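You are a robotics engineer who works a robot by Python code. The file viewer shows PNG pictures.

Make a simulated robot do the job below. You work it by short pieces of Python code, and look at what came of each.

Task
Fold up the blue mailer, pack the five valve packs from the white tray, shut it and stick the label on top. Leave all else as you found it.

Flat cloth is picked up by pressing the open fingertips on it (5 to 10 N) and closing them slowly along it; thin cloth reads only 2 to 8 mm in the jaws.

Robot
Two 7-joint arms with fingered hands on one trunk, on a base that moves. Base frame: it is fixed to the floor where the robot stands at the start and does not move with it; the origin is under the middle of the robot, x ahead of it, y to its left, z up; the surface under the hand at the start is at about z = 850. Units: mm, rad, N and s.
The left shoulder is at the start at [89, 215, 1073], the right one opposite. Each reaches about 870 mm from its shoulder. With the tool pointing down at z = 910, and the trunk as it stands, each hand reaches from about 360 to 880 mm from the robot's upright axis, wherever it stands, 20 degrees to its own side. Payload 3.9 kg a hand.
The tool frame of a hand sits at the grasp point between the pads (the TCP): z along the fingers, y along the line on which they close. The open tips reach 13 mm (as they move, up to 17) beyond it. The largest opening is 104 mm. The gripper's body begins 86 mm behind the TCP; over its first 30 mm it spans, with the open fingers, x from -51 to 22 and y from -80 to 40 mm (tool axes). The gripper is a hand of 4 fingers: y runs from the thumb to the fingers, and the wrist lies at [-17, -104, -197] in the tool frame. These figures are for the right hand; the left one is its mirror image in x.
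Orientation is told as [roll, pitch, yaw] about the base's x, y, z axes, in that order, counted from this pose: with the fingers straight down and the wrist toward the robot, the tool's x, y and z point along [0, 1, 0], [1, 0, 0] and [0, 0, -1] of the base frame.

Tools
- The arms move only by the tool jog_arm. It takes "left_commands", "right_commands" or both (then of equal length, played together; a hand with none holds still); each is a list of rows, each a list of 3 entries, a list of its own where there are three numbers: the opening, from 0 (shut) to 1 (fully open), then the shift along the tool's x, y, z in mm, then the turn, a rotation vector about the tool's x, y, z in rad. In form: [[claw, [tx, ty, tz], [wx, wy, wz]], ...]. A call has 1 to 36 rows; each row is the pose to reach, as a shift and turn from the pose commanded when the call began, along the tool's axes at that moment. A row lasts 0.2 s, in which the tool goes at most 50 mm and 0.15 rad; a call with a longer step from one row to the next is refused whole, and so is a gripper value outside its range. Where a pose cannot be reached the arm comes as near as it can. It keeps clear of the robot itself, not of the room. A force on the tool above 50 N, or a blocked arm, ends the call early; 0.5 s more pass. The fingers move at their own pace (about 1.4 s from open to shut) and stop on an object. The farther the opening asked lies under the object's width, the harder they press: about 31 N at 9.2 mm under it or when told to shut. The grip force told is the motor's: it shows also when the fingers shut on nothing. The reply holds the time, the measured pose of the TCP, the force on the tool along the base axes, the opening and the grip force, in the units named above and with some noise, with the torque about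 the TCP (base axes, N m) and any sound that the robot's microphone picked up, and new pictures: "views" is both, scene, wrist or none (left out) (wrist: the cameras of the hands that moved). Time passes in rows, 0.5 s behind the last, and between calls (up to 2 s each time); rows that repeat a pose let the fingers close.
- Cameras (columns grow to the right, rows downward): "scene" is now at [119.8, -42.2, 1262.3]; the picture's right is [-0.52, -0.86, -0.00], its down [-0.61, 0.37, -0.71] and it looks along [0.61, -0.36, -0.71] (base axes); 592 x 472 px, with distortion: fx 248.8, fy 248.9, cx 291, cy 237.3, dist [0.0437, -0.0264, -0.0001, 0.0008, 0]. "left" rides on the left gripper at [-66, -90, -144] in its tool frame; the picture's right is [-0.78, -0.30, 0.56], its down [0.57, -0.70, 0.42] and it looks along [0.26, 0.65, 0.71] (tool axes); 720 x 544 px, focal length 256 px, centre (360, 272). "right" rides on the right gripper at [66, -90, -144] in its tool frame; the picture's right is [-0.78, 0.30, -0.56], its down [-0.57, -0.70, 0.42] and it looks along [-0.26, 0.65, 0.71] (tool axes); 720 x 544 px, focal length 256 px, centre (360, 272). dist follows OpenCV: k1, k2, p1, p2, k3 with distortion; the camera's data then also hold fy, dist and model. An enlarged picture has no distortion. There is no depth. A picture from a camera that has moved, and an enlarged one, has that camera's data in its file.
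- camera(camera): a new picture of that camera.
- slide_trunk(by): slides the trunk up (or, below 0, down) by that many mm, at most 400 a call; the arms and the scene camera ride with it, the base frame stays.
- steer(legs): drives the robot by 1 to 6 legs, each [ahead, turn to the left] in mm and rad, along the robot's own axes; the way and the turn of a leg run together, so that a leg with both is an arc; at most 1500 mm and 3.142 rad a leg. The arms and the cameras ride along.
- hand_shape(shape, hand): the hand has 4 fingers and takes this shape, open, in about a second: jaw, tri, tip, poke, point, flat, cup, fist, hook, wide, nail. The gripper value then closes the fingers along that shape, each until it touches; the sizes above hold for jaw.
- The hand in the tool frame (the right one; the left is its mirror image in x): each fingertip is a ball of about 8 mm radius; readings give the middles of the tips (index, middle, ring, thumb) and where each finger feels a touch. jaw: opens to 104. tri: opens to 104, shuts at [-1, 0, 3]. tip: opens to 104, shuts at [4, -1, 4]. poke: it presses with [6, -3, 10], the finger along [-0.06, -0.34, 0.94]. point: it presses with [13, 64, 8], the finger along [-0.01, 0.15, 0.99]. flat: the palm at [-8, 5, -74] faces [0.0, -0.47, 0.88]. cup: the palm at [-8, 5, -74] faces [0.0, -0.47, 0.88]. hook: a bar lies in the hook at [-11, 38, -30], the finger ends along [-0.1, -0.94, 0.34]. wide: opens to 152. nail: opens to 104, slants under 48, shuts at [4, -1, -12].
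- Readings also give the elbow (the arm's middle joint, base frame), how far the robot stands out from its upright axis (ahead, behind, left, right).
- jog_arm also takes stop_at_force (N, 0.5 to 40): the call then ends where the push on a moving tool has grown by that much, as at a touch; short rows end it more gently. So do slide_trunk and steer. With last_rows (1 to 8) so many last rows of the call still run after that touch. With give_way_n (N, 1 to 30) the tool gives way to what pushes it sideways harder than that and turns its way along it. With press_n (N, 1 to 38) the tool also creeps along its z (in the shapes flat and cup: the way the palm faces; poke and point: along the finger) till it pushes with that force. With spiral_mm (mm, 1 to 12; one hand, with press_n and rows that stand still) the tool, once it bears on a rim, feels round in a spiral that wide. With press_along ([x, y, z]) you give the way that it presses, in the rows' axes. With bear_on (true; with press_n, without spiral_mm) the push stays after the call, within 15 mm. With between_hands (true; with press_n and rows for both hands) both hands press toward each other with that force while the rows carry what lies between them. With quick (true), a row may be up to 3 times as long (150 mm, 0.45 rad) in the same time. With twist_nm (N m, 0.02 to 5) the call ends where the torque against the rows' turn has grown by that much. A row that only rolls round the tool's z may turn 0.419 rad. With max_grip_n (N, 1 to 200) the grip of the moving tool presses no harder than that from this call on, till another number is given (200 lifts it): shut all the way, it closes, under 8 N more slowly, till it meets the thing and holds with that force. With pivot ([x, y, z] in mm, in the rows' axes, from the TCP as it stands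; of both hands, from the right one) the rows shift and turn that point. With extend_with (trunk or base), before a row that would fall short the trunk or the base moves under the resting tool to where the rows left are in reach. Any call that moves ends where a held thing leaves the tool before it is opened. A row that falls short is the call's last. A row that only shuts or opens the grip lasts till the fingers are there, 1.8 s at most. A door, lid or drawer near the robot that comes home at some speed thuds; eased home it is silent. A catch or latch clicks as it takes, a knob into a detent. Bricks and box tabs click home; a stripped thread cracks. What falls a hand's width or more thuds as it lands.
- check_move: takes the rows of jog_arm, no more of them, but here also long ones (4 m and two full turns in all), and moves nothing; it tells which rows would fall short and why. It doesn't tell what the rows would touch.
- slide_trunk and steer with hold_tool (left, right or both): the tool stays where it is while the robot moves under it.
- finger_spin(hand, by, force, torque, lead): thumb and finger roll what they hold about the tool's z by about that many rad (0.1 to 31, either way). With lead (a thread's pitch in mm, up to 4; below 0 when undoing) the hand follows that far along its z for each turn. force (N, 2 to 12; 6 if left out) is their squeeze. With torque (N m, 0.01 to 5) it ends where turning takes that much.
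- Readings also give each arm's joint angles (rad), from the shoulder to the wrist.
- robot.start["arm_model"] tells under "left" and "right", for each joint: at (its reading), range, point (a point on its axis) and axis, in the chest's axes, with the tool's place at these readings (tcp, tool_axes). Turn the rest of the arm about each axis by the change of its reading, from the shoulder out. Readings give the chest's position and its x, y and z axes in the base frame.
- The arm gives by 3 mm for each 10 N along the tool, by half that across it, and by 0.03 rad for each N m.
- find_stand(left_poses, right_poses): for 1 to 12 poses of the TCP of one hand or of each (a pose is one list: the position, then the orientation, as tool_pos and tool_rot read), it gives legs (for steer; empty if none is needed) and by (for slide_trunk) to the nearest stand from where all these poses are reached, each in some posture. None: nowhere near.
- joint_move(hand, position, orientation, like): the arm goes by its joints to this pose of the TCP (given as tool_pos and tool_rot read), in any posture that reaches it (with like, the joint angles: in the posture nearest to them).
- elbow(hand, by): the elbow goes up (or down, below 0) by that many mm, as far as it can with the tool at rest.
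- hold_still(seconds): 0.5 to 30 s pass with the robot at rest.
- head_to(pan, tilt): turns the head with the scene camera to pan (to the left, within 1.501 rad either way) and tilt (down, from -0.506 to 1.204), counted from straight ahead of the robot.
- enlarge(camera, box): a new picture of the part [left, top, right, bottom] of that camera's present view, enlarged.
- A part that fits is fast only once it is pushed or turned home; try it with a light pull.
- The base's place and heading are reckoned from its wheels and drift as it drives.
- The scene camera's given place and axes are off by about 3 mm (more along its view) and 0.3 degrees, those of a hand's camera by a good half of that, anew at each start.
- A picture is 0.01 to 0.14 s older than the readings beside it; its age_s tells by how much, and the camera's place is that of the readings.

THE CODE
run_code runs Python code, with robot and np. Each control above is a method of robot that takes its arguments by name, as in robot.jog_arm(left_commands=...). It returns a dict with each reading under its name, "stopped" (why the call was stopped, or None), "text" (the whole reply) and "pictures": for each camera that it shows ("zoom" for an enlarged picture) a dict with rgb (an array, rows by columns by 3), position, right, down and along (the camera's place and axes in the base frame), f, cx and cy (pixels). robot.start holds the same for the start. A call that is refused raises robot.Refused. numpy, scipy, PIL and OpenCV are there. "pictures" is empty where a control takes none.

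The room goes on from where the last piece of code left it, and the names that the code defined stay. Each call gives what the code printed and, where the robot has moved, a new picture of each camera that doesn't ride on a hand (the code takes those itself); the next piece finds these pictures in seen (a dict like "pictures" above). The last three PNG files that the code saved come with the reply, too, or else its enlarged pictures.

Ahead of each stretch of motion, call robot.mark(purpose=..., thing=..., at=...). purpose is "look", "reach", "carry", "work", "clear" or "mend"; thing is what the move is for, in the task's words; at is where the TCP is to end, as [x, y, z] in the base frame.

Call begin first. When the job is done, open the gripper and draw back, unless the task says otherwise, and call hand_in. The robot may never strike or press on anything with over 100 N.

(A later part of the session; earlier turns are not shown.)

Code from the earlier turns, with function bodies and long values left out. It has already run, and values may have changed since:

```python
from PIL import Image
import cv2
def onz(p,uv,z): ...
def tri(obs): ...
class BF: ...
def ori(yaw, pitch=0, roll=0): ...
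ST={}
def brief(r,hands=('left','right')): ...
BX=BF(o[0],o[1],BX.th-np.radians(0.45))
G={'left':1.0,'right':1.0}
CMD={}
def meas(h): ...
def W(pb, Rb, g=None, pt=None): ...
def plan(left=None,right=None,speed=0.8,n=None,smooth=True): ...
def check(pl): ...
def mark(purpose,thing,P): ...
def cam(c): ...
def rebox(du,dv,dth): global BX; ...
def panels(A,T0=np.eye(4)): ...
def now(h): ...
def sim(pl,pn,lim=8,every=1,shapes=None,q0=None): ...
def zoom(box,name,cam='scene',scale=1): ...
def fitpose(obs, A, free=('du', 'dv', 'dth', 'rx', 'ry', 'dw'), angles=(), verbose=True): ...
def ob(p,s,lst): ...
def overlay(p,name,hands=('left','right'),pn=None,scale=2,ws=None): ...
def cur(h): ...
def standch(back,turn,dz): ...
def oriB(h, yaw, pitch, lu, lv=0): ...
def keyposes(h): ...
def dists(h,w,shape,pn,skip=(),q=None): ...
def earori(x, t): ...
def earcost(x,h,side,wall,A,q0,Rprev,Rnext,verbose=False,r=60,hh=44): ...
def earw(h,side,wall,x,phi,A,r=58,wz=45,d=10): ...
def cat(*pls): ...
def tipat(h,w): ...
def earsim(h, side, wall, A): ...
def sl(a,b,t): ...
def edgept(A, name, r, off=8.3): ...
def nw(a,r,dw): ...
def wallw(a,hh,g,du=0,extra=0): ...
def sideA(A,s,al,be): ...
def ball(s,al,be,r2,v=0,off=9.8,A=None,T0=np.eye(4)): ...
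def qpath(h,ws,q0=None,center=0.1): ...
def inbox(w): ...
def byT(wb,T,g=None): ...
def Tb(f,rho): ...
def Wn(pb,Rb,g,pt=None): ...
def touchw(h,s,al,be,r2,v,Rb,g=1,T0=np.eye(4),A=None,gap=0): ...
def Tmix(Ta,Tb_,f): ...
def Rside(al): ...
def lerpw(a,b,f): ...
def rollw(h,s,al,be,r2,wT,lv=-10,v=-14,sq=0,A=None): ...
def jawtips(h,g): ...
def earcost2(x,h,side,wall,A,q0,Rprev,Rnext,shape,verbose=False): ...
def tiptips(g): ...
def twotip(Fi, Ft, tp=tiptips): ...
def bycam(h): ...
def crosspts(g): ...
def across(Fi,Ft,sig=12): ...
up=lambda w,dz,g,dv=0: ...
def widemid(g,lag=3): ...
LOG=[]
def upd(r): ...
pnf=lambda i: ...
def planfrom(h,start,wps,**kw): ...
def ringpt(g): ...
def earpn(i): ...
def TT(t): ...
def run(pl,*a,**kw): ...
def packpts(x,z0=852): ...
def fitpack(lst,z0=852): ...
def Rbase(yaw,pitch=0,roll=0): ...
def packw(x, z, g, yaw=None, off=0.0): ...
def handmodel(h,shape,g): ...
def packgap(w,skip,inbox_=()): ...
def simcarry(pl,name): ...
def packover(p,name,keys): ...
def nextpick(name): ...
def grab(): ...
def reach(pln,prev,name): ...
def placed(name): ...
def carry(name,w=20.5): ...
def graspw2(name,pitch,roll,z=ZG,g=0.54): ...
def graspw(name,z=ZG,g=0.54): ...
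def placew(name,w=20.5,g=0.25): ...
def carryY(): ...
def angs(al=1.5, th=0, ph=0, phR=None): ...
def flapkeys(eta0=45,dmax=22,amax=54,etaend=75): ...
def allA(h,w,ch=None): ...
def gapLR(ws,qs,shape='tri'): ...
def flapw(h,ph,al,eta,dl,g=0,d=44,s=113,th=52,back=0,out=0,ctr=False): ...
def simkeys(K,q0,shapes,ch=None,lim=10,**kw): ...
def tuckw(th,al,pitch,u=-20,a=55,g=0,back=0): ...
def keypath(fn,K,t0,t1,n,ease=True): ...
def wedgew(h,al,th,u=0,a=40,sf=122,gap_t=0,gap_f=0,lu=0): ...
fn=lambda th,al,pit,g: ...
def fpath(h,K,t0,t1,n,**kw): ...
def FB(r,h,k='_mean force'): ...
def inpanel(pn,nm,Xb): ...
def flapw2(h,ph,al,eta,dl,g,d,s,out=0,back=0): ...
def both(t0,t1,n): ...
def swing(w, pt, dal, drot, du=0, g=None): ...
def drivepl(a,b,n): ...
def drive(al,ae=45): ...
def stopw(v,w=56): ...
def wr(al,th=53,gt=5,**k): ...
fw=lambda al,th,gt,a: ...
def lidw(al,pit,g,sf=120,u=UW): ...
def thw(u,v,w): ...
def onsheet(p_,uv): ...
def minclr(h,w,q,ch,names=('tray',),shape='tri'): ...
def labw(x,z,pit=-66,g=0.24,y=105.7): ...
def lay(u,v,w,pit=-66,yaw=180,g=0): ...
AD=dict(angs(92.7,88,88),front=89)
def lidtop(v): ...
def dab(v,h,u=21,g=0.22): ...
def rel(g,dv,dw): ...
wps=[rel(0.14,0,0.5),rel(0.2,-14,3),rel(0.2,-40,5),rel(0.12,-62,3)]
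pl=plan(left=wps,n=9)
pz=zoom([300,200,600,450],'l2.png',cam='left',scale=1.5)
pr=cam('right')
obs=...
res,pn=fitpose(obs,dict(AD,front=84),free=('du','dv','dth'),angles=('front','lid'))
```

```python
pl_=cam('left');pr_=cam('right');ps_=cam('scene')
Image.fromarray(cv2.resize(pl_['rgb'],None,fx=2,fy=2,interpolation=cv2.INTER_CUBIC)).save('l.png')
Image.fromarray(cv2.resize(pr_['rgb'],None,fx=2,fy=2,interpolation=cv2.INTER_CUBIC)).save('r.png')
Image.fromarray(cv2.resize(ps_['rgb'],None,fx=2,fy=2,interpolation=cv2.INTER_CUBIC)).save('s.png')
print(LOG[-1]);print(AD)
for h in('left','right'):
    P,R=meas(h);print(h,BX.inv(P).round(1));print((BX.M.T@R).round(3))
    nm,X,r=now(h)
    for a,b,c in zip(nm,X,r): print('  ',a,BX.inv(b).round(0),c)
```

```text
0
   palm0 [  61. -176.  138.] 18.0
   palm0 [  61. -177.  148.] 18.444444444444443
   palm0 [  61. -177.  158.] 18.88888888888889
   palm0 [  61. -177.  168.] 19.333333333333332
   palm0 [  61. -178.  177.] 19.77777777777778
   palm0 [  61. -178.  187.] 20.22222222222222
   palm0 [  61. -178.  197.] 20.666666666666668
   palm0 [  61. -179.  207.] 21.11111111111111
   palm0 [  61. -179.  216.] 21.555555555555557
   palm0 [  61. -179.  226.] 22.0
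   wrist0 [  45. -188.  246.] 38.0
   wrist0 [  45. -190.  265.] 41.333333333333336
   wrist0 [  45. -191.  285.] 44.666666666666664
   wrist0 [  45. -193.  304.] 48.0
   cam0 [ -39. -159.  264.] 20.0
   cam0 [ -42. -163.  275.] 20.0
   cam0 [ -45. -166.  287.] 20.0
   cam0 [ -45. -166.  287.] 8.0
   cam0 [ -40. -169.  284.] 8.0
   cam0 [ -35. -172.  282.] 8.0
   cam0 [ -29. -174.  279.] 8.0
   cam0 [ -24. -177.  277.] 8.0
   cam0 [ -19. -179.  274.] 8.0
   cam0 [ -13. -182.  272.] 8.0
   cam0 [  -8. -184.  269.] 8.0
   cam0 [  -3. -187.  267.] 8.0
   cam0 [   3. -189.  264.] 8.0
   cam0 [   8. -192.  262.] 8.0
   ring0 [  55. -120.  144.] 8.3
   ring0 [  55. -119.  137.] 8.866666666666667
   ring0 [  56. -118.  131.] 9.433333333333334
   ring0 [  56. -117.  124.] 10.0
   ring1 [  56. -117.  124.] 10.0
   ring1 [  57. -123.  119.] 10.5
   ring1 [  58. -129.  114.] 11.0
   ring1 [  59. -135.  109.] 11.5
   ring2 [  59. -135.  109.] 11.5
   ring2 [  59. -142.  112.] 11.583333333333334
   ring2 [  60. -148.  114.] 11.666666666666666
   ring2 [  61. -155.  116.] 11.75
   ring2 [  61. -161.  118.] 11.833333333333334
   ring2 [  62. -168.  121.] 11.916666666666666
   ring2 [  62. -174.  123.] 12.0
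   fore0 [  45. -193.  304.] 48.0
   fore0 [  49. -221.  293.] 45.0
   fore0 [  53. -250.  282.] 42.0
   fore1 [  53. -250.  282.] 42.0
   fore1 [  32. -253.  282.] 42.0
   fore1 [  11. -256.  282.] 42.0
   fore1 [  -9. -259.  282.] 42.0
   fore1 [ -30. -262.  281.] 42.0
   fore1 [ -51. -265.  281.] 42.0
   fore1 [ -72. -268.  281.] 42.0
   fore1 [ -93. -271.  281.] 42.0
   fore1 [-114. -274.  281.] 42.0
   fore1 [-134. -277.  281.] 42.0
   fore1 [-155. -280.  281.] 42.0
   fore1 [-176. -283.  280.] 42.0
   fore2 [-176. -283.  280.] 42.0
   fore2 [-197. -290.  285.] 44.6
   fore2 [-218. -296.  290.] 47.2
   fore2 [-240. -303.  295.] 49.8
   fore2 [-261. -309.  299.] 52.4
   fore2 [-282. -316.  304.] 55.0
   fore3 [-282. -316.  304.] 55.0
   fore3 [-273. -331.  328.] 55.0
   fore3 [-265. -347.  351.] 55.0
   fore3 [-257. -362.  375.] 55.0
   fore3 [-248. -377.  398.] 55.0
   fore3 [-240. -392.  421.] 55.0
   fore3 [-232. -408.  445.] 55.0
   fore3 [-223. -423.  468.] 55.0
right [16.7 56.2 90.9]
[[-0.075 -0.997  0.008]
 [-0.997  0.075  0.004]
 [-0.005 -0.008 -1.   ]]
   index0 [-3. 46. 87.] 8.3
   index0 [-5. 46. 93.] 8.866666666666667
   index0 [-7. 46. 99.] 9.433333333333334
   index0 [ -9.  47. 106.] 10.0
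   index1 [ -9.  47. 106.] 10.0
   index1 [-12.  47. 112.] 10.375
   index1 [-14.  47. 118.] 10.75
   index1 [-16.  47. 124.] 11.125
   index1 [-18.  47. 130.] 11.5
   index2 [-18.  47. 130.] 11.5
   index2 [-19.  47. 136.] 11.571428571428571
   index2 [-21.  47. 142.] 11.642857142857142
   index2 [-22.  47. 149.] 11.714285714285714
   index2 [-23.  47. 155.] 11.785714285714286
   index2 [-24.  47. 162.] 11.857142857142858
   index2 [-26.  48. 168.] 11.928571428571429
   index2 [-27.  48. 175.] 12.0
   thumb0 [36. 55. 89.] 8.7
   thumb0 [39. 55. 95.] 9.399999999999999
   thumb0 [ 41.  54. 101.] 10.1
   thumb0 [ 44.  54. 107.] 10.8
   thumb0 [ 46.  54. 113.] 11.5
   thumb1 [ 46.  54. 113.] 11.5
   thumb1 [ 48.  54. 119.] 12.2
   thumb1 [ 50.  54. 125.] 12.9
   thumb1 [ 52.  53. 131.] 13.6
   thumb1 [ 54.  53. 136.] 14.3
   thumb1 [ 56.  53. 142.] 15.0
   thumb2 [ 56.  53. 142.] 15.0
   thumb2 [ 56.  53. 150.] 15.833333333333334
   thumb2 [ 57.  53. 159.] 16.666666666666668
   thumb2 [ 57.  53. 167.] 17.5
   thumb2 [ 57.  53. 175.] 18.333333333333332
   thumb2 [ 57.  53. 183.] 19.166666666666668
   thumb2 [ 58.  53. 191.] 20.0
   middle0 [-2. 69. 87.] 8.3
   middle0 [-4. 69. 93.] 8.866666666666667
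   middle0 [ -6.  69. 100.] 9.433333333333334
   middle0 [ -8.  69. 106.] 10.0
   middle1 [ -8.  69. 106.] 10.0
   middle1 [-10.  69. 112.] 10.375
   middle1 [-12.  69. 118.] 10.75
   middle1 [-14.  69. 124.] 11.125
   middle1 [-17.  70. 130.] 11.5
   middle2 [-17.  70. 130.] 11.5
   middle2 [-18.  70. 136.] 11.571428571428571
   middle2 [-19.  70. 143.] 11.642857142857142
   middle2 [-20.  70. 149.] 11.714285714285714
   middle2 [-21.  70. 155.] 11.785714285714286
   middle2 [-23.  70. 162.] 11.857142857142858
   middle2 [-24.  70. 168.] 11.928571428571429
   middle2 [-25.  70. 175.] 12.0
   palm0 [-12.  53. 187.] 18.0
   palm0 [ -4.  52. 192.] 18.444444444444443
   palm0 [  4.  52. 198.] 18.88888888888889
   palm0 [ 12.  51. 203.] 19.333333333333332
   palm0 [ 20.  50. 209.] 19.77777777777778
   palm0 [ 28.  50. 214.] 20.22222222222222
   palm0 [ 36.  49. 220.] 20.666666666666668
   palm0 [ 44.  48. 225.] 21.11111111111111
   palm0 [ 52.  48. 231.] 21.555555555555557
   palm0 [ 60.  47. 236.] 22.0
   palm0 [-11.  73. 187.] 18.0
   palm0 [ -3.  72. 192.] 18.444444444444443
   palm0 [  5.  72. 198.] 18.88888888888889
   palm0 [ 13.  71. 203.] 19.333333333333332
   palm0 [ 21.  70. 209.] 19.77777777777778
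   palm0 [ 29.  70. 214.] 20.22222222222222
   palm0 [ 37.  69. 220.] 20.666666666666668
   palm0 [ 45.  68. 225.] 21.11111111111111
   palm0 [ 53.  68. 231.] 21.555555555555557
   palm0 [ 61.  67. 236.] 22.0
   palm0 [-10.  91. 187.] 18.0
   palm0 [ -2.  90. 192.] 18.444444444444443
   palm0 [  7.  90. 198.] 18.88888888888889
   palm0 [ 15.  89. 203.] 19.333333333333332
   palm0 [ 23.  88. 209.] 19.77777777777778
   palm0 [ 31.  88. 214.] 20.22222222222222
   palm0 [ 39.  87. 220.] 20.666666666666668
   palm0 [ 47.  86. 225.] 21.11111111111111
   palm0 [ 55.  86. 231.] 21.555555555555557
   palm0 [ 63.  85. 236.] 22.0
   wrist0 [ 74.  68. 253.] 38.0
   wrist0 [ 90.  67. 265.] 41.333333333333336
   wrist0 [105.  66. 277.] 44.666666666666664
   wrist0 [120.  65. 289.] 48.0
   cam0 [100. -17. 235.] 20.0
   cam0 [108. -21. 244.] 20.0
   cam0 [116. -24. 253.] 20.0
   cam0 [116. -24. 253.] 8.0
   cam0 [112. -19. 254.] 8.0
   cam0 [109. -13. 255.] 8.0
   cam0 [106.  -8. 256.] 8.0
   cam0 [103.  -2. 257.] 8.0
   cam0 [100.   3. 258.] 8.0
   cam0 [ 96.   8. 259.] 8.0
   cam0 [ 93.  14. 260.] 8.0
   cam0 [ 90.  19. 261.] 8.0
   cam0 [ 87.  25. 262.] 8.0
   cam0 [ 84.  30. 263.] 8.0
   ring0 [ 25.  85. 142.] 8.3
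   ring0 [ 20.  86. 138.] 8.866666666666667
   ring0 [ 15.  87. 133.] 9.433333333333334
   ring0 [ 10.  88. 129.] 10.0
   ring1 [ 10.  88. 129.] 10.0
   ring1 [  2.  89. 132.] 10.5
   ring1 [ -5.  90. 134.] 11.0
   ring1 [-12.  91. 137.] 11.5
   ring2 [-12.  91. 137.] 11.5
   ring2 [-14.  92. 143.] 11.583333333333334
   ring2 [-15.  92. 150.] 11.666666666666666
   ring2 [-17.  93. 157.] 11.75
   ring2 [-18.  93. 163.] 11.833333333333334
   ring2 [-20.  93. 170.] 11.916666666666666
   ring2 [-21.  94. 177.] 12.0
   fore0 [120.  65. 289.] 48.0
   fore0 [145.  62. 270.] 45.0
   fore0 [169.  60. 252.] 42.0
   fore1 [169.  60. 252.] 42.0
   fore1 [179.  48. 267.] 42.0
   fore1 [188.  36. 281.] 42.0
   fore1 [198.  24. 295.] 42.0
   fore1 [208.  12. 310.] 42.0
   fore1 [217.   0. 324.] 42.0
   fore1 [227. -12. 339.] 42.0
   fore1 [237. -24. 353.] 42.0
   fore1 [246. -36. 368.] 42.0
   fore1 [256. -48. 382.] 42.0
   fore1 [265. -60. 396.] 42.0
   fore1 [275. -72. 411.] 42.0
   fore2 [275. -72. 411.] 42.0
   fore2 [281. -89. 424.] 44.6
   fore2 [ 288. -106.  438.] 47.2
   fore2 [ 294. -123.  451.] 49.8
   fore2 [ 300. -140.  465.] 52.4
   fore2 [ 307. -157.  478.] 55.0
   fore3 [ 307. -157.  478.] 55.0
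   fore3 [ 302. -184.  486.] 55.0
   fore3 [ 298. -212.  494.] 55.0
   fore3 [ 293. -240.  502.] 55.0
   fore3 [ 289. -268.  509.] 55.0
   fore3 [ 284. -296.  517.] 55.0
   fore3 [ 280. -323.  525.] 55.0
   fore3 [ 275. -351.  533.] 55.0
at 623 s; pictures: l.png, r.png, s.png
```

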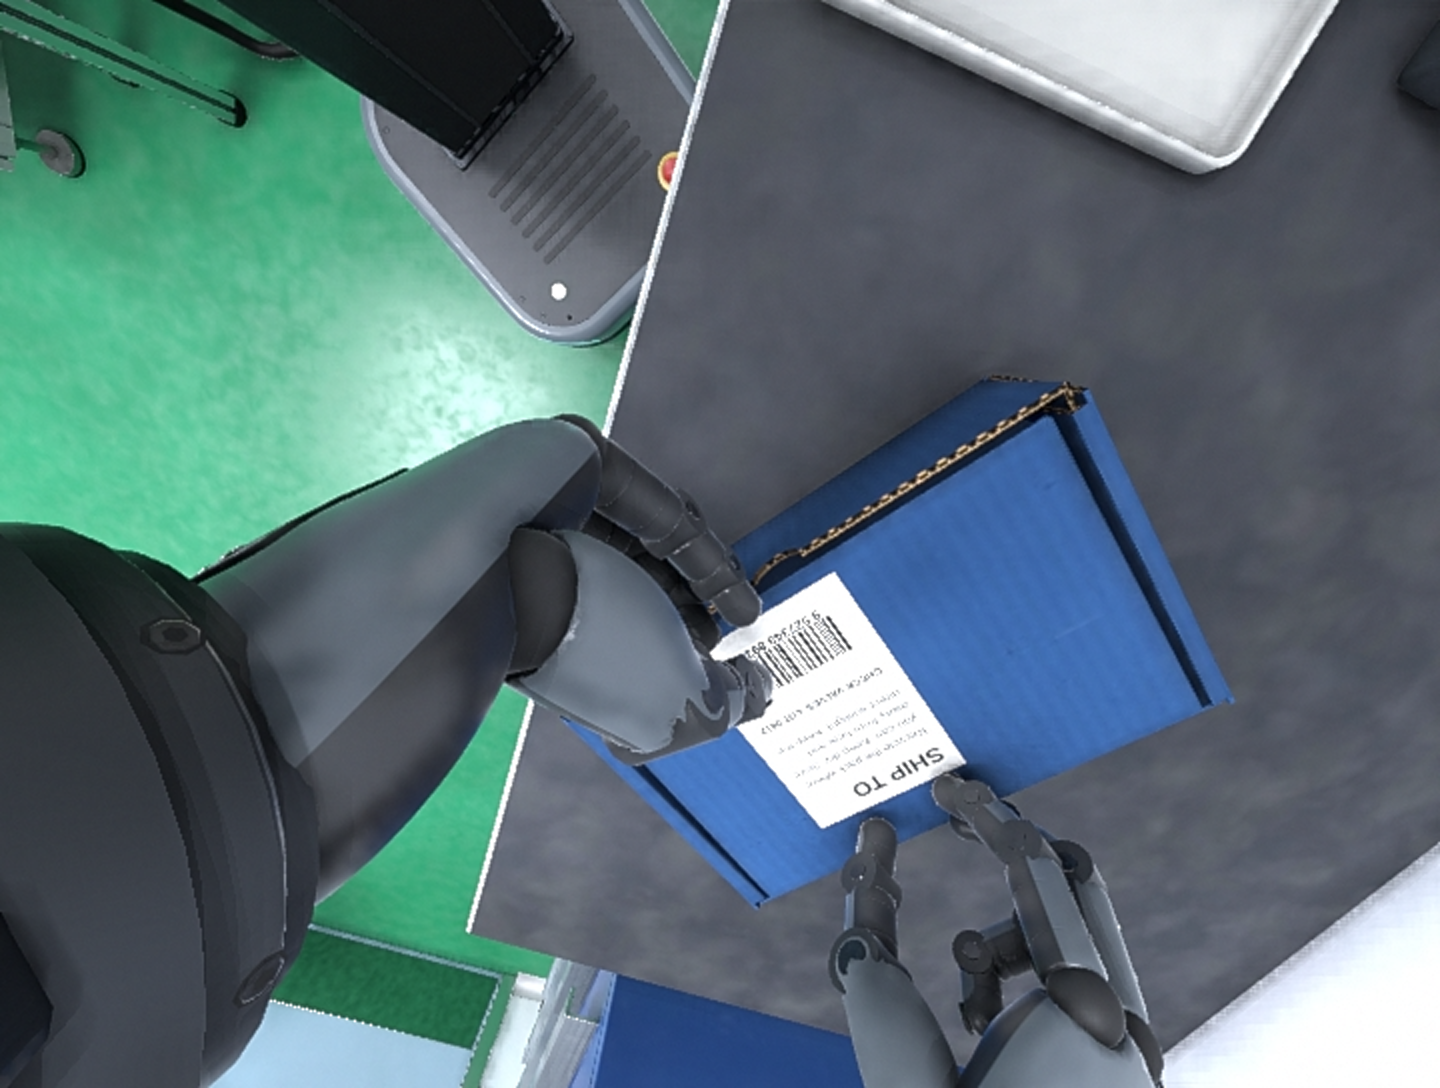

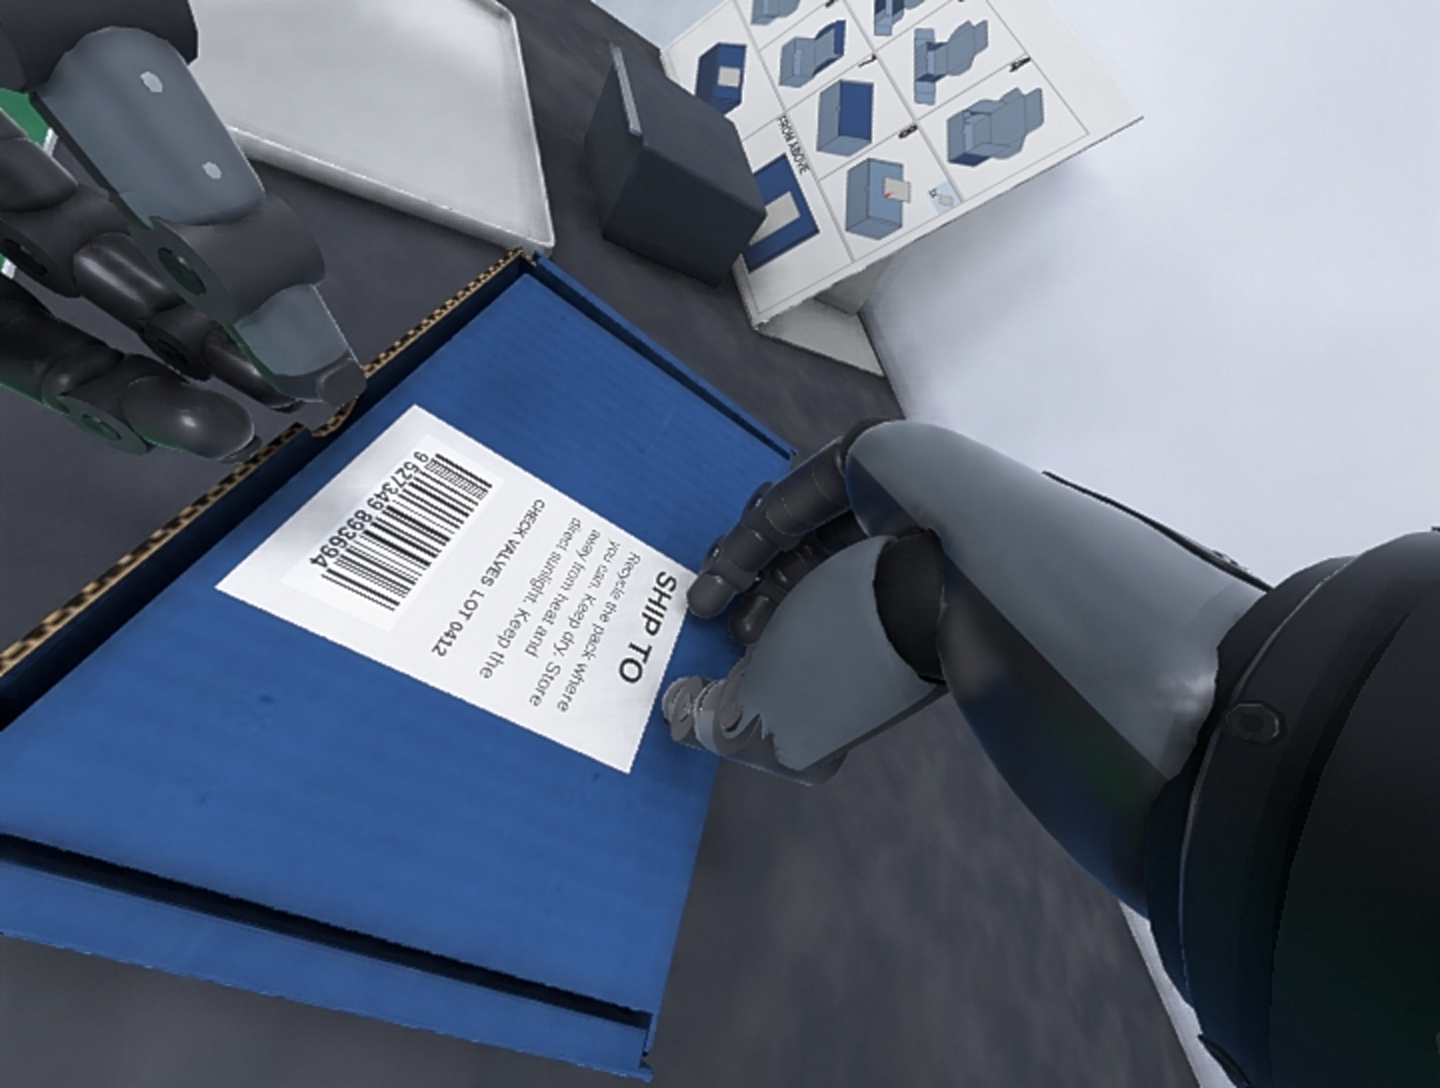

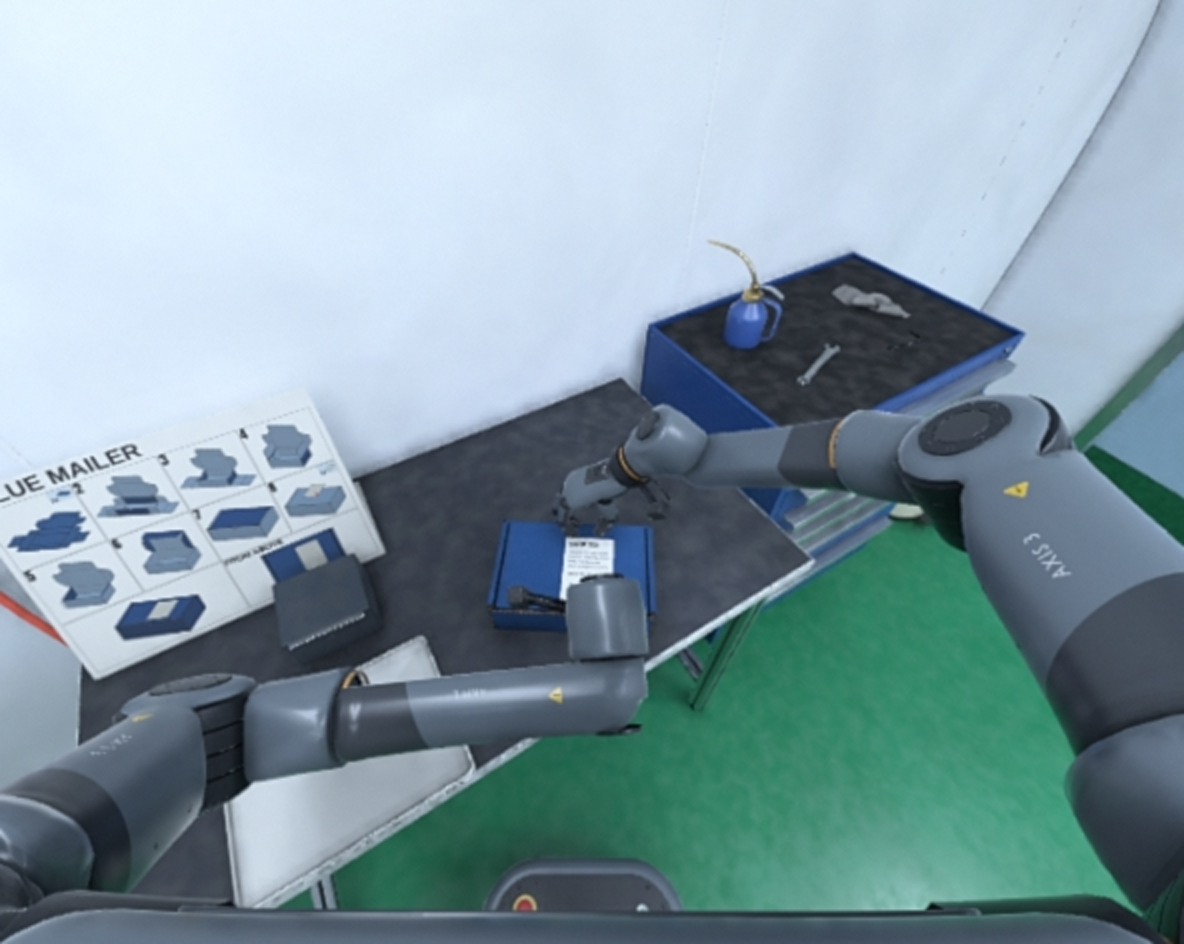

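```python
z=zoom([105,215,195,300],'z1.png',scale=2)
z=zoom([90,180,250,340],'z2.png',cam='right',scale=1)
z=zoom([370,30,490,140],'z3.png',cam='right',scale=1)
print(AD)
for h in('left','right'):
    P,R=meas(h);print(h,BX.inv(P).round(1));print((BX.M.T@R).round(3))
print(LOG[-1])
```

```text
{'front': 89, 'back': 91.06, 'lid': 91.64, 'tuck': 88, 'dL': 88, 'dR': 88, 'fL': 90, 'fR': 90, 'bL': 90, 'bR': 90, 'oL': 90, 'oR': 90, 'sL': 88, 'sR': 88, 'iL': 92, 'iR': 92}
left [ 23.2 -81.6 111.4]
[[ 0.999  0.025 -0.039]
 [ 0.046 -0.527  0.849]
 [ 0.001 -0.849 -0.528]]
right [16.7 56.2 90.9]
[[-0.075 -0.997  0.008]
 [-0.997  0.075  0.004]
 [-0.005 -0.008 -1.   ]]
clock: 623.0
left_tool_pos: [415.8, -223.5, 961.4]
left_tool_rot: [0.002, 1.015, 2.646]
left_force: [0.3, -0.2, -0.4]
left_torque: [0.02, 0.0, -0.03]
left_opening: 12.0
left_finger_force: 0.0
left_shape: tri
left_fingertips: [[-7.9, 13.7, 3.3], [11.5, 13.5, 3.6], [30.3, -7.0, -54.4], [-0.5, -14.3, 2.2]]
left_joint angles: [0.531, 0.452, -1.318, 1.93, 0.244, -1.541, -1.665]
left_elbow: [373.3, 157.2, 1153.6]
right_tool_pos: [537.1, -289.2, 940.9]
right_tool_rot: [-0.005, 0.008, 0.952]
right_force: [0.7, 1.7, 6.1]
right_still pressing with: 7
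right_torque: [0.19, -0.02, -0.04]
right_opening: 23.6
right_finger_force: 0.0
right_shape: tri
right_fingertips: [[8.7, 18.2, 3.5], [-11.5, 19.5, 2.8], [-30.8, -6.8, -53.2], [-0.2, -20.0, 3.0]]
right_touch: [[12.2, 19.4, 13.8], -, -, -]
right_joint angles: [1.311, 0.546, -2.009, 1.005, -0.286, 0.559, 1.559]
right_elbow: [203.8, -426.8, 1328.6]
left joints allow a turn about the tool's z of: [2.443, -2.269]
trunk travel left (down, up): [-835.0, 105.0]
robot x, y, heading: [17.6, -2.7, -0.488]
stands out: [641.0, 238.0, 368.0, 365.0]
chest position: [20.3, -3.1, 1382.3]
chest axes: [[0.8803, -0.4744, 0.0006], [0.4744, 0.8803, -0.0003], [-0.0004, 0.0005, 1.0]]
head pan, tilt: [0.0, 0.85]
at 623 s; pictures: z1.png, z2.png, z3.png
```

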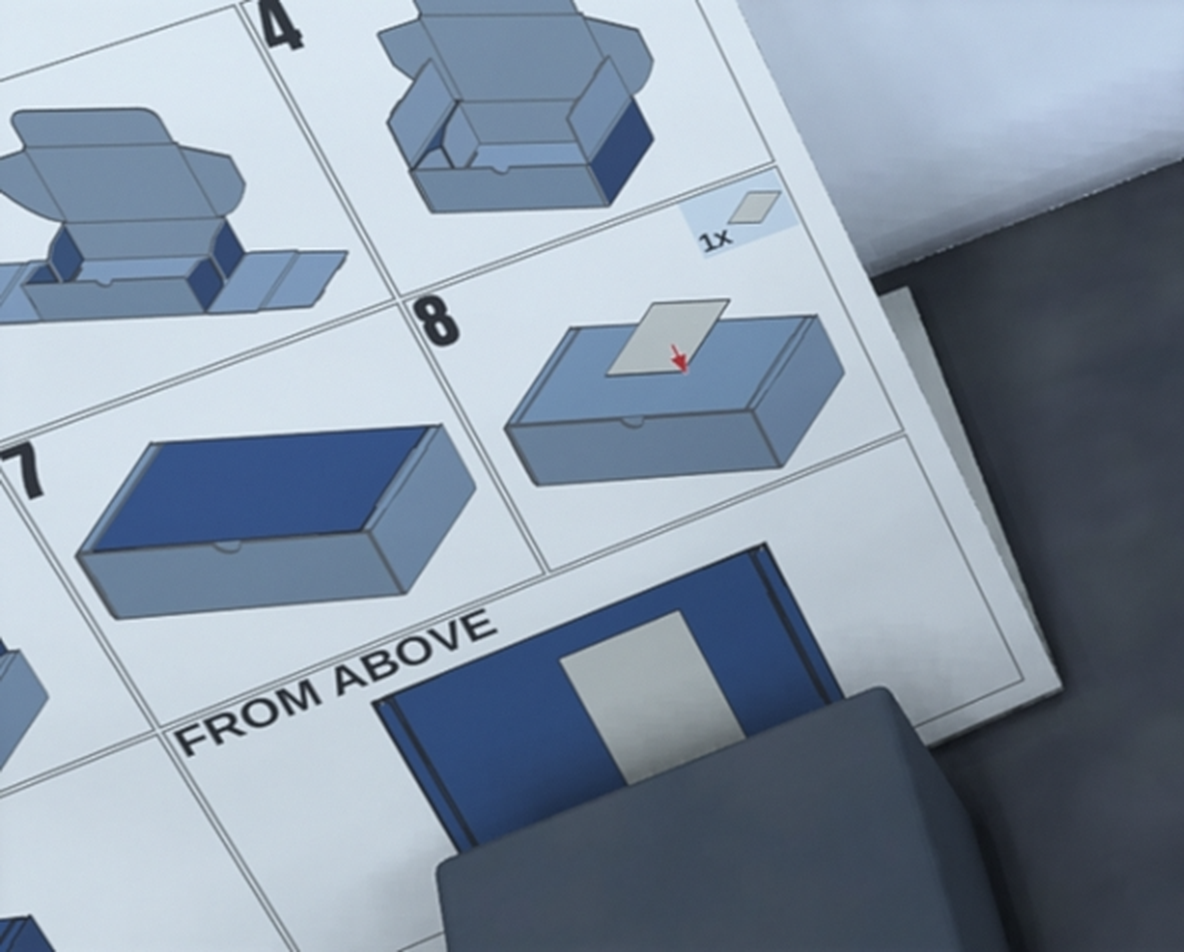

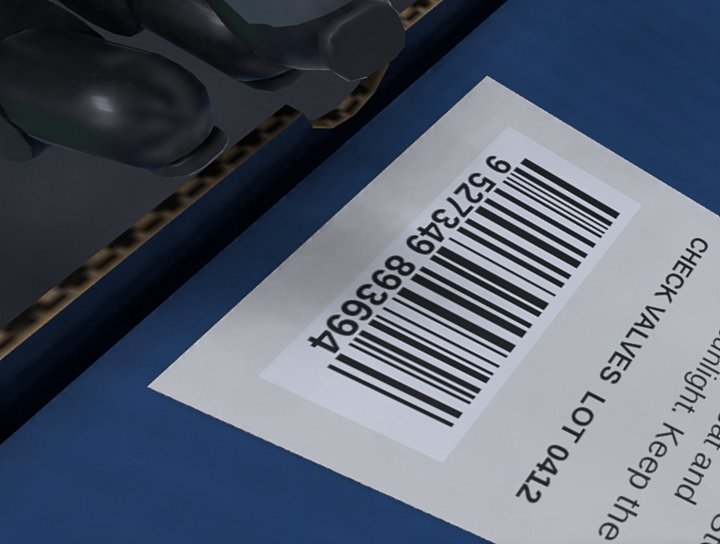

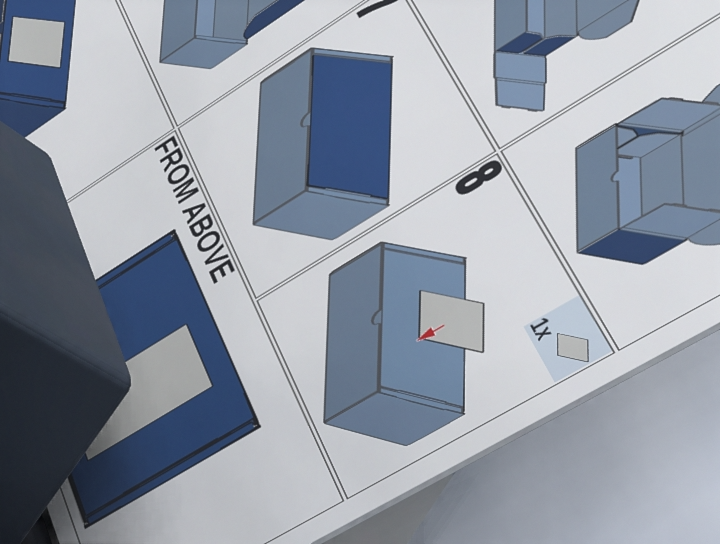

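```python
import re,ast
def g_(t,k):
    m=re.search(r'^'+re.escape(k)+r': (.*)$',t,re.M);return m.group(1) if m else None
for t in LOG[-34:]:
    try:
        o=[g_(t,'clock')]
        for h in('left','right'):
            P=np.array(ast.literal_eval(g_(t,h+'_tool_pos')));F=np.array(ast.literal_eval(g_(t,h+'_force')))
            o+=[h[0],g_(t,h+'_shape'),g_(t,h+'_opening'),BX.inv(P).round(0),(BX.M.T@F).round(1)]
        print(*o)
    except Exception as e: print('..',t[:80].replace('\n',' | '))
```

```text
538.4 l tri 0.0 [-22.  39. 268.] [-2.4 -2.5  8.7] r jaw 29.3 [115.  -9.  61.] [-0.5 -0.2  0.1]
539.9 l tri 0.0 [-22.  39. 268.] [-1.5 -2.   8.4] r jaw 5.2 [114. -10.  62.] [-1.7 -0.8  0.5]
542.5 l tri 0.0 [-22.  32. 216.] [ 0.3 -1.7  4.9] r jaw 2.3 [115. -10.  62.] [-1.9 -1.3  0.9]
545.5 l tri 28.0 [-22.  42. 260.] [-0.2  0.3 -0.9] r jaw 29.6 [115. -10.  62.] [-0.3  0.9  0.1]
549.6 l tri 31.4 [-202.   78.  238.] [ 0.3  0.3 -0.1] r jaw 31.8 [202.  99. 251.] [ 0.3 -0.5 -0.5]
550.5 l tri 31.4 [-202.   78.  238.] [ 0.6 -0.1  0.5] r tri 93.8 [202.  99. 251.] [ 0.2  0.1 -0.2]
552.9 l tri 25.4 [-162.   82.  193.] [ 0.1 -0.4  0. ] r tri 26.2 [150.  98. 194.] [-0.3 -0.7 -0.5]
555.4 l tri 0.1 [-162.   81.  193.] [ 0.2  0.9 -0.4] r tri 0.8 [151.  98. 194.] [-2.4  0.4 -1.2]
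558.3 l tri 0.1 [-138.   38.  192.] [-0.7 -0.2  0.7] r tri 0.7 [130.  49. 194.] [ 4.  -0.5  0.9]
560.8 l tri 28.0 [-102.   12.  192.] [-2.   0.8 -0.4] r tri 28.9 [ 99.  20. 193.] [ 2.7  1.5 -0.2]
563.2 l tri 12.0 [-109.   20.  185.] [-2.   0.2  0.6] r tri 33.2 [102.  23. 199.] [ 2.1 -1.   1. ]
565.9 l tri 7.4 [-106.  -14.  158.] [-1.9  0.7  4.3] r tri 32.8 [104. -13. 170.] [ 1.6 -0.2 -0.3]
567.9 l tri 6.2 [-107.  -38.  119.] [-1.4 -1.5  3.3] r tri 33.5 [103. -36. 140.] [ 1.   0.4 -0.7]
572.4 l tri 5.9 [-106.  -36.  117.] [-2.3 -2.1  2.8] r tri 60.1 [-12. -25. 192.] [ 0.6 -0.7  1.6]
574.2 l tri 23.8 [-105.  -36.  115.] [ 0.4 -0.5 -0.3] r tri 61.3 [-12. -28. 184.] [-0.4 -0.3  2. ]
581.3 l tri 100.3 [-84. 111.  52.] [-0.3  0.2  0.2] r tri 61.0 [-12. -38. 172.] [-0.4  0.5  1.6]
583.8 l tri 100.3 [-84. 112.  54.] [-0.7  0.4  1. ] r tri 42.5 [-11. -31. 149.] [ 0.8 -1.9  2.7]
586.3 l tri 100.4 [-83. 112.  54.] [ 0.3 -0.1  0.7] r tri 39.3 [-11. -44. 115.] [ 0.1 -2.1  2.6]
589.2 l tri 99.6 [-84. 111.  54.] [-0.9  0.3  0.6] r tri 72.8 [ -8. -74.  70.] [0.2 1.6 2.4]
591.1 l tri 99.6 [-84. 111.  54.] [-1.7  1.1 -0.6] r tri 70.5 [ -9. -75.  64.] [ 0.1 -1.3  3. ]
593.3 l tri 99.6 [-84. 111.  54.] [-0.4  1.1  0.4] r tri 70.2 [ -9. -79.  87.] [0.4 0.5 0.6]
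595.6 l tri 99.6 [-84. 111.  54.] [-1.5  1.5  0. ] r tri 69.4 [-25. -41.  84.] [-0.1 -2.6  0.2]
597.1 l tri 101.3 [-86. 111.  54.] [-1.   3.4  0.6] r tri 70.6 [-26. -34.  82.] [ 1.4 -5.7  0.8]
602.0 l tri 37.6 [-302. -178.   83.] [-0.1  0.8  0.3] r tri 52.8 [192.  13. 175.] [-0.6 -0.7 -0.3]
603.5 l tri 33.6 [-314. -164.   83.] [-0.2 -0.3  0.4] r tri 52.8 [192.  13. 175.] [ 0.5 -0.1  0.4]
604.9 l tri 20.5 [-330. -137.   78.] [-0.1  0.2  0.3] r tri 52.8 [192.  13. 175.] [ 0.9 -0.2  0.7]
606.9 l tri 0.0 [-331. -137.   78.] [-1.7 -0.6  1.2] r tri 52.8 [192.  13. 175.] [-0.1 -0.3 -0.1]
608.8 l tri 0.0 [-321. -153.  107.] [ 0.3 -0.2 -0.1] r tri 52.8 [192.  13. 175.] [-0.1  0.7  0.5]
612.9 l tri 0.0 [ 26. -31. 190.] [ 0.5 -0.2  0.3] r tri 52.8 [192.  13. 175.] [-0.5 -0.4 -0.4]
616.5 l tri 0.0 [ 22. -22.  98.] [-1.2  0.4  8.1] r tri 22.2 [ 21.  55. 106.] [-0.7 -0.1  0.9]
617.4 l tri 0.0 [ 20. -23. 102.] [-0.8 -0.4 -0.5] r tri 22.2 [21. 54. 94.] [-0.   0.4  0.2]
618.7 l tri 0.0 [ 21. -23. 103.] [ 0.4 -0.2  0.8] r tri 22.6 [20. 56. 91.] [-0.4  1.   1.4]
620.0 l tri 0.0 [ 20. -23. 103.] [ 0.8  1.5 -0.2] r tri 23.7 [19. 56. 90.] [ 0.2 -1.1  6.3]
623.0 l tri 12.0 [ 23. -82. 111.] [ 0.   0.4 -0.4] r tri 23.6 [17. 56. 91.] [-1.8 -0.3  6.1]
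at 623 s; pictures: none, as the robot has not moved
```

```python
def dab2(v,h,u=21,g=0.22,pit=0): return W((u,v,lidtop(v)+h),ori(84,pit),g,pt=(0,0,14.0))
CMD['left']=None;CMD['right']=None
RL=BX.M.T@meas('left')[1]
AD2=dict(AD,front=85);pn2=panels(AD2)
pl=plan(left=[W((25,-104,102),RL,0.12),W((28,-114,72),RL,0.12),W((28,-111,49),RL,0.12)],
        right=[dab2(52,6,19,0.2),dab2(30,8,22,0.08),dab2(18,3,23,0.04)],n=8)
for h in pl:
    for w in pl[h]: print(h,BX.inv(w[0]).round(1),round(w[2],2))
sim(pl,pn2,lim=10);check(pl)
```

```text
left [ 22.4 -85.7 109.1] 0.12
left [ 23.5 -94.8 107. ] 0.12
left [  25.5 -106.1   99.4] 0.12
left [  27.2 -111.7   86.6] 0.12
left [  28.  -114.    72.8] 0.12
left [  28.  -113.4   60.8] 0.12
left [  28.  -112.1   52.9] 0.12
left [  28. -111.   49.] 0.12
right [19.1 55.4 89.7] 0.22
right [19.  53.5 95.9] 0.21
right [19.5 46.9 98.1] 0.17
right [20.5 40.3 98.4] 0.13
right [21.7 32.9 98.6] 0.09
right [22.4 25.2 97.2] 0.06
right [22.8 20.4 94.4] 0.05
right [23. 18. 93.] 0.04
0 r lid/middle0:-1 lid/index0:0 lid/thumb0:1 back/middle0:2  
1 r lid/middle0:6 lid/index0:7 lid/thumb0:7 back/middle0:9  
2 r lid/middle0:8 lid/index0:9 lid/thumb0:10  
3 r lid/middle0:9 lid/index0:10  
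4 r lid/middle0:9  
5 r lid/middle0:8 lid/index0:9 lid/thumb0:10  
6 r lid/middle0:6 lid/index0:7 lid/thumb0:7  
7 l front/thumb0:9  [ 0.61  0.47 -1.55  1.83  0.23 -1.38 -1.46]
7 r lid/middle0:4 lid/index0:5 lid/thumb0:6  [ 1.1   0.68 -1.61  1.15 -0.92  0.59  1.92]
rows [8, 8]
every row is in reach
left fingertips at the last pose, as now bent (base frame): [[388.0, -203.0, 886.0], [379.0, -220.0, 886.0], [336.0, -219.0, 934.0], [396.0, -217.0, 910.0]]
right fingertips at the last pose, as now bent (base frame): [[506.0, -255.0, 939.0], [521.0, -266.0, 940.0], [521.0, -299.0, 997.0], [489.0, -291.0, 940.0]]
at 623 s; pictures: scene
```

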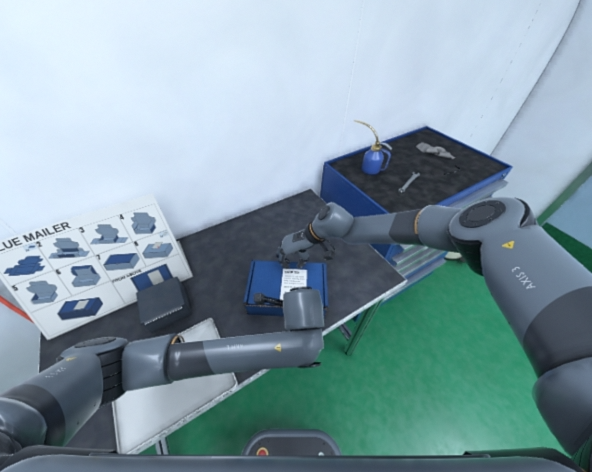

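```python
mark('reach','label on the lid',pl['right'][-1][0])
r=run(pl)
for h in('left','right'):
    print(h,(BX.M.T@meas(h)[1]).round(3).tolist())
z=zoom([235,235,345,335],'z2.png',scale=2)
pr0=cam('right');Image.fromarray(cv2.resize(pr0['rgb'],None,fx=2,fy=2,interpolation=cv2.INTER_CUBIC)).save('r.png')
```

```text
t 625.7 stopped: None
  > left joints allow a turn about the tool's z of: [2.094, -2.269]
  > right joints allow a turn about the tool's z of: [3.491, -1.047]
  left box [  28.9 -111.9   49.5] F [0.2 1.  0.4] open 12.0 grip 0.1 q [ 0.47  0.43 -1.43  1.81  0.14 -1.42 -1.59]
  right box [23.2 18.8 91.7] F [ 0.4 -0.5 -0.1] open 3.7 grip 0.1 q [ 1.33  0.66 -2.02  1.25 -0.34  0.41  1.61]
left [[0.999, 0.025, -0.039], [0.046, -0.527, 0.849], [0.001, -0.849, -0.528]]
right [[-0.105, -0.994, 0.0], [-0.994, 0.105, 0.002], [-0.002, 0.0, -1.0]]
at 626 s; pictures: scene, z2.png, r.png
```

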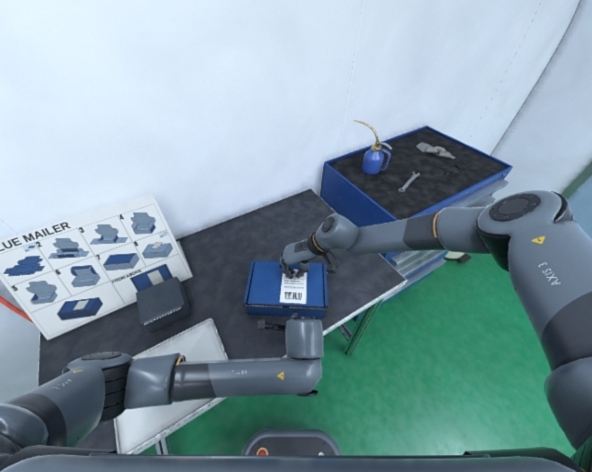

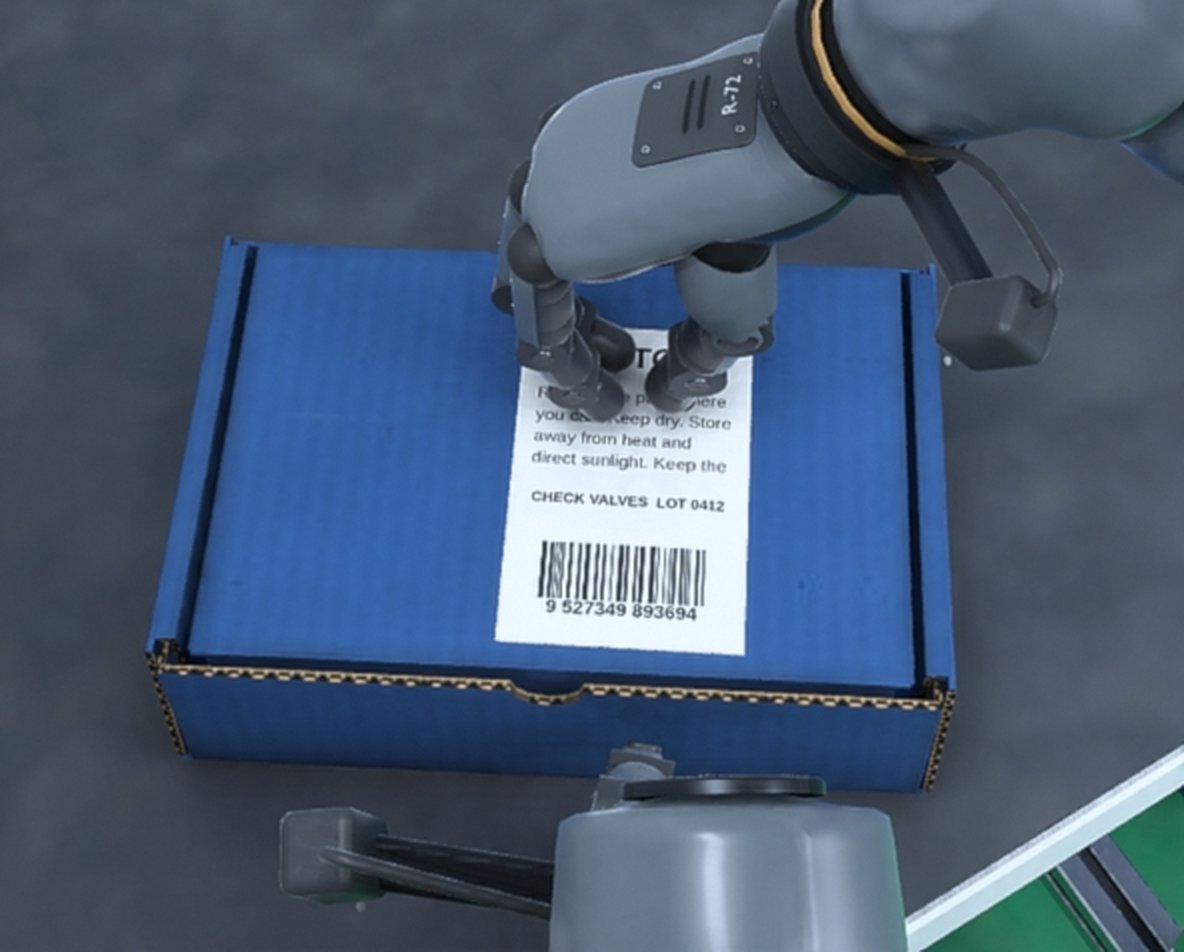

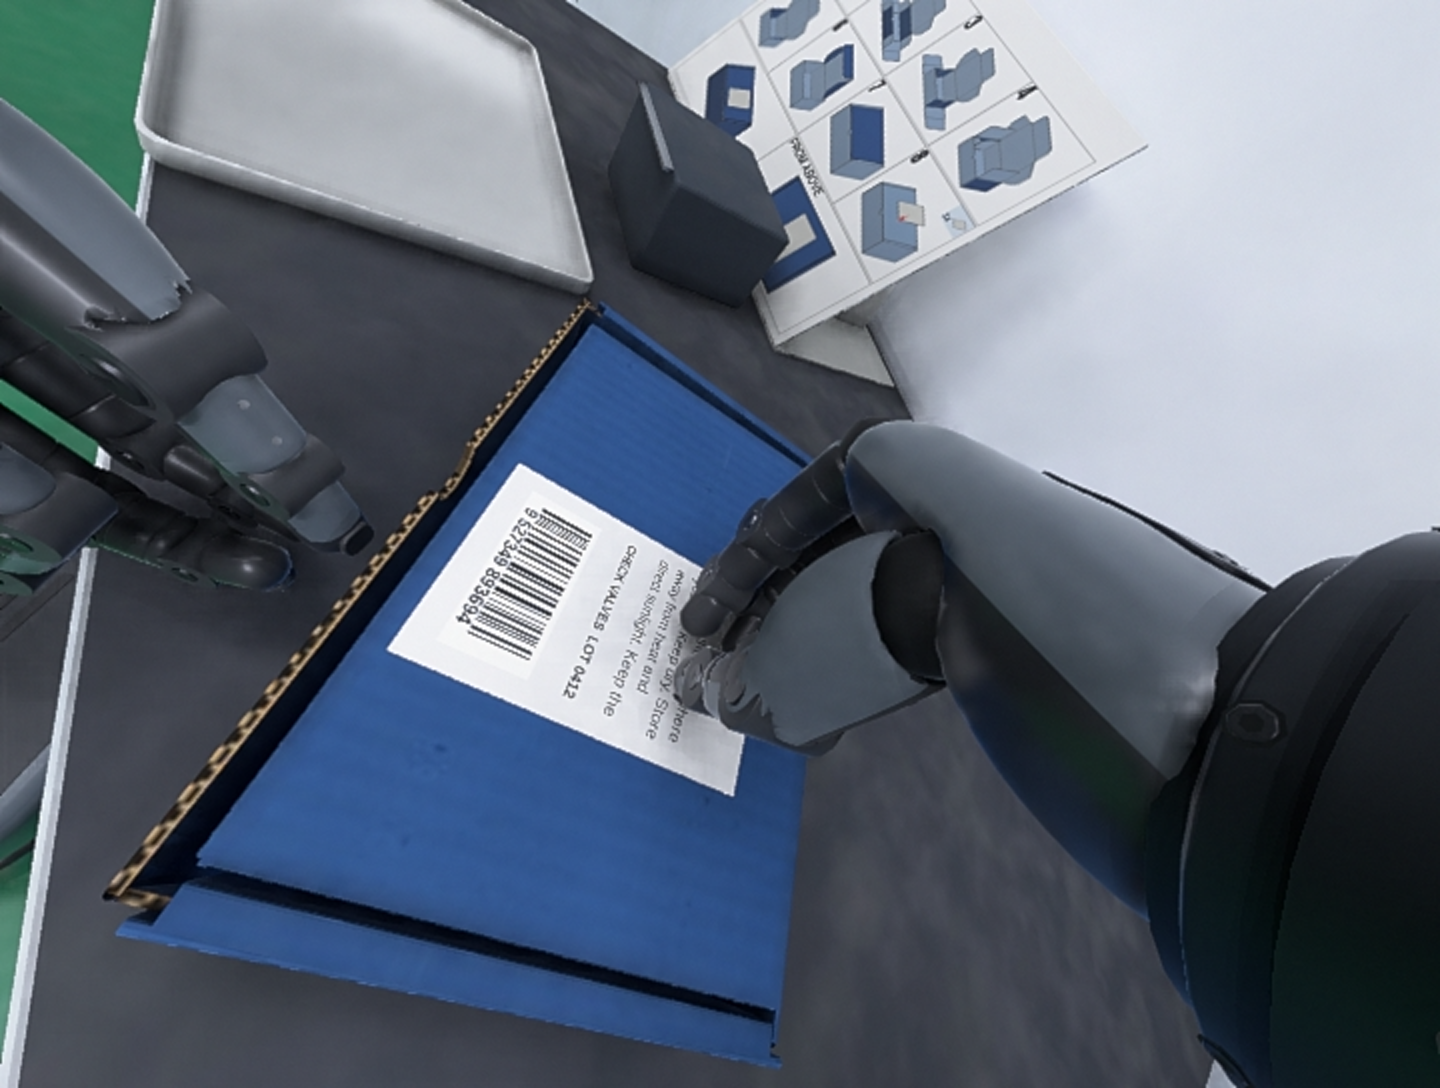

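```python
z0=z
P,R=cur('right')
def trow(d,g): return [float(g),[float(x) for x in R.T@(BX.M@np.array(d,float))],[0,0,0]]
g=G['right']
rows=[trow((0,0,-1.2),g),trow((0,0,-1.8),g),trow((0,0,-1.8),g),trow((0,2,-1.8),g),trow((0,6,-1.7),g),trow((0,9.5,-1.5),g)]
mark('work','label on the lid',P+BX.M@np.array([0,9.5,-2]))
r=upd(robot.jog_arm(right_commands=rows,press_n=2.5));CMD['right']=None;brief(r,('right',))
z=zoom([235,235,345,335],'z2.png',scale=2)
```

```text
t 627.3 stopped: None
  > right joints allow a turn about the tool's z of: [3.316, -0.873]
  right box [23.2 26.7 90.4] F [ 1.  -1.6  2.8] open 4.0 grip 0.0 q [ 1.32  0.64 -2.01  1.2  -0.33  0.44  1.6 ]
     right_touch [None, None, None, [3.5, -15.0, 12.8]]
at 627 s; pictures: scene, z2.png
```

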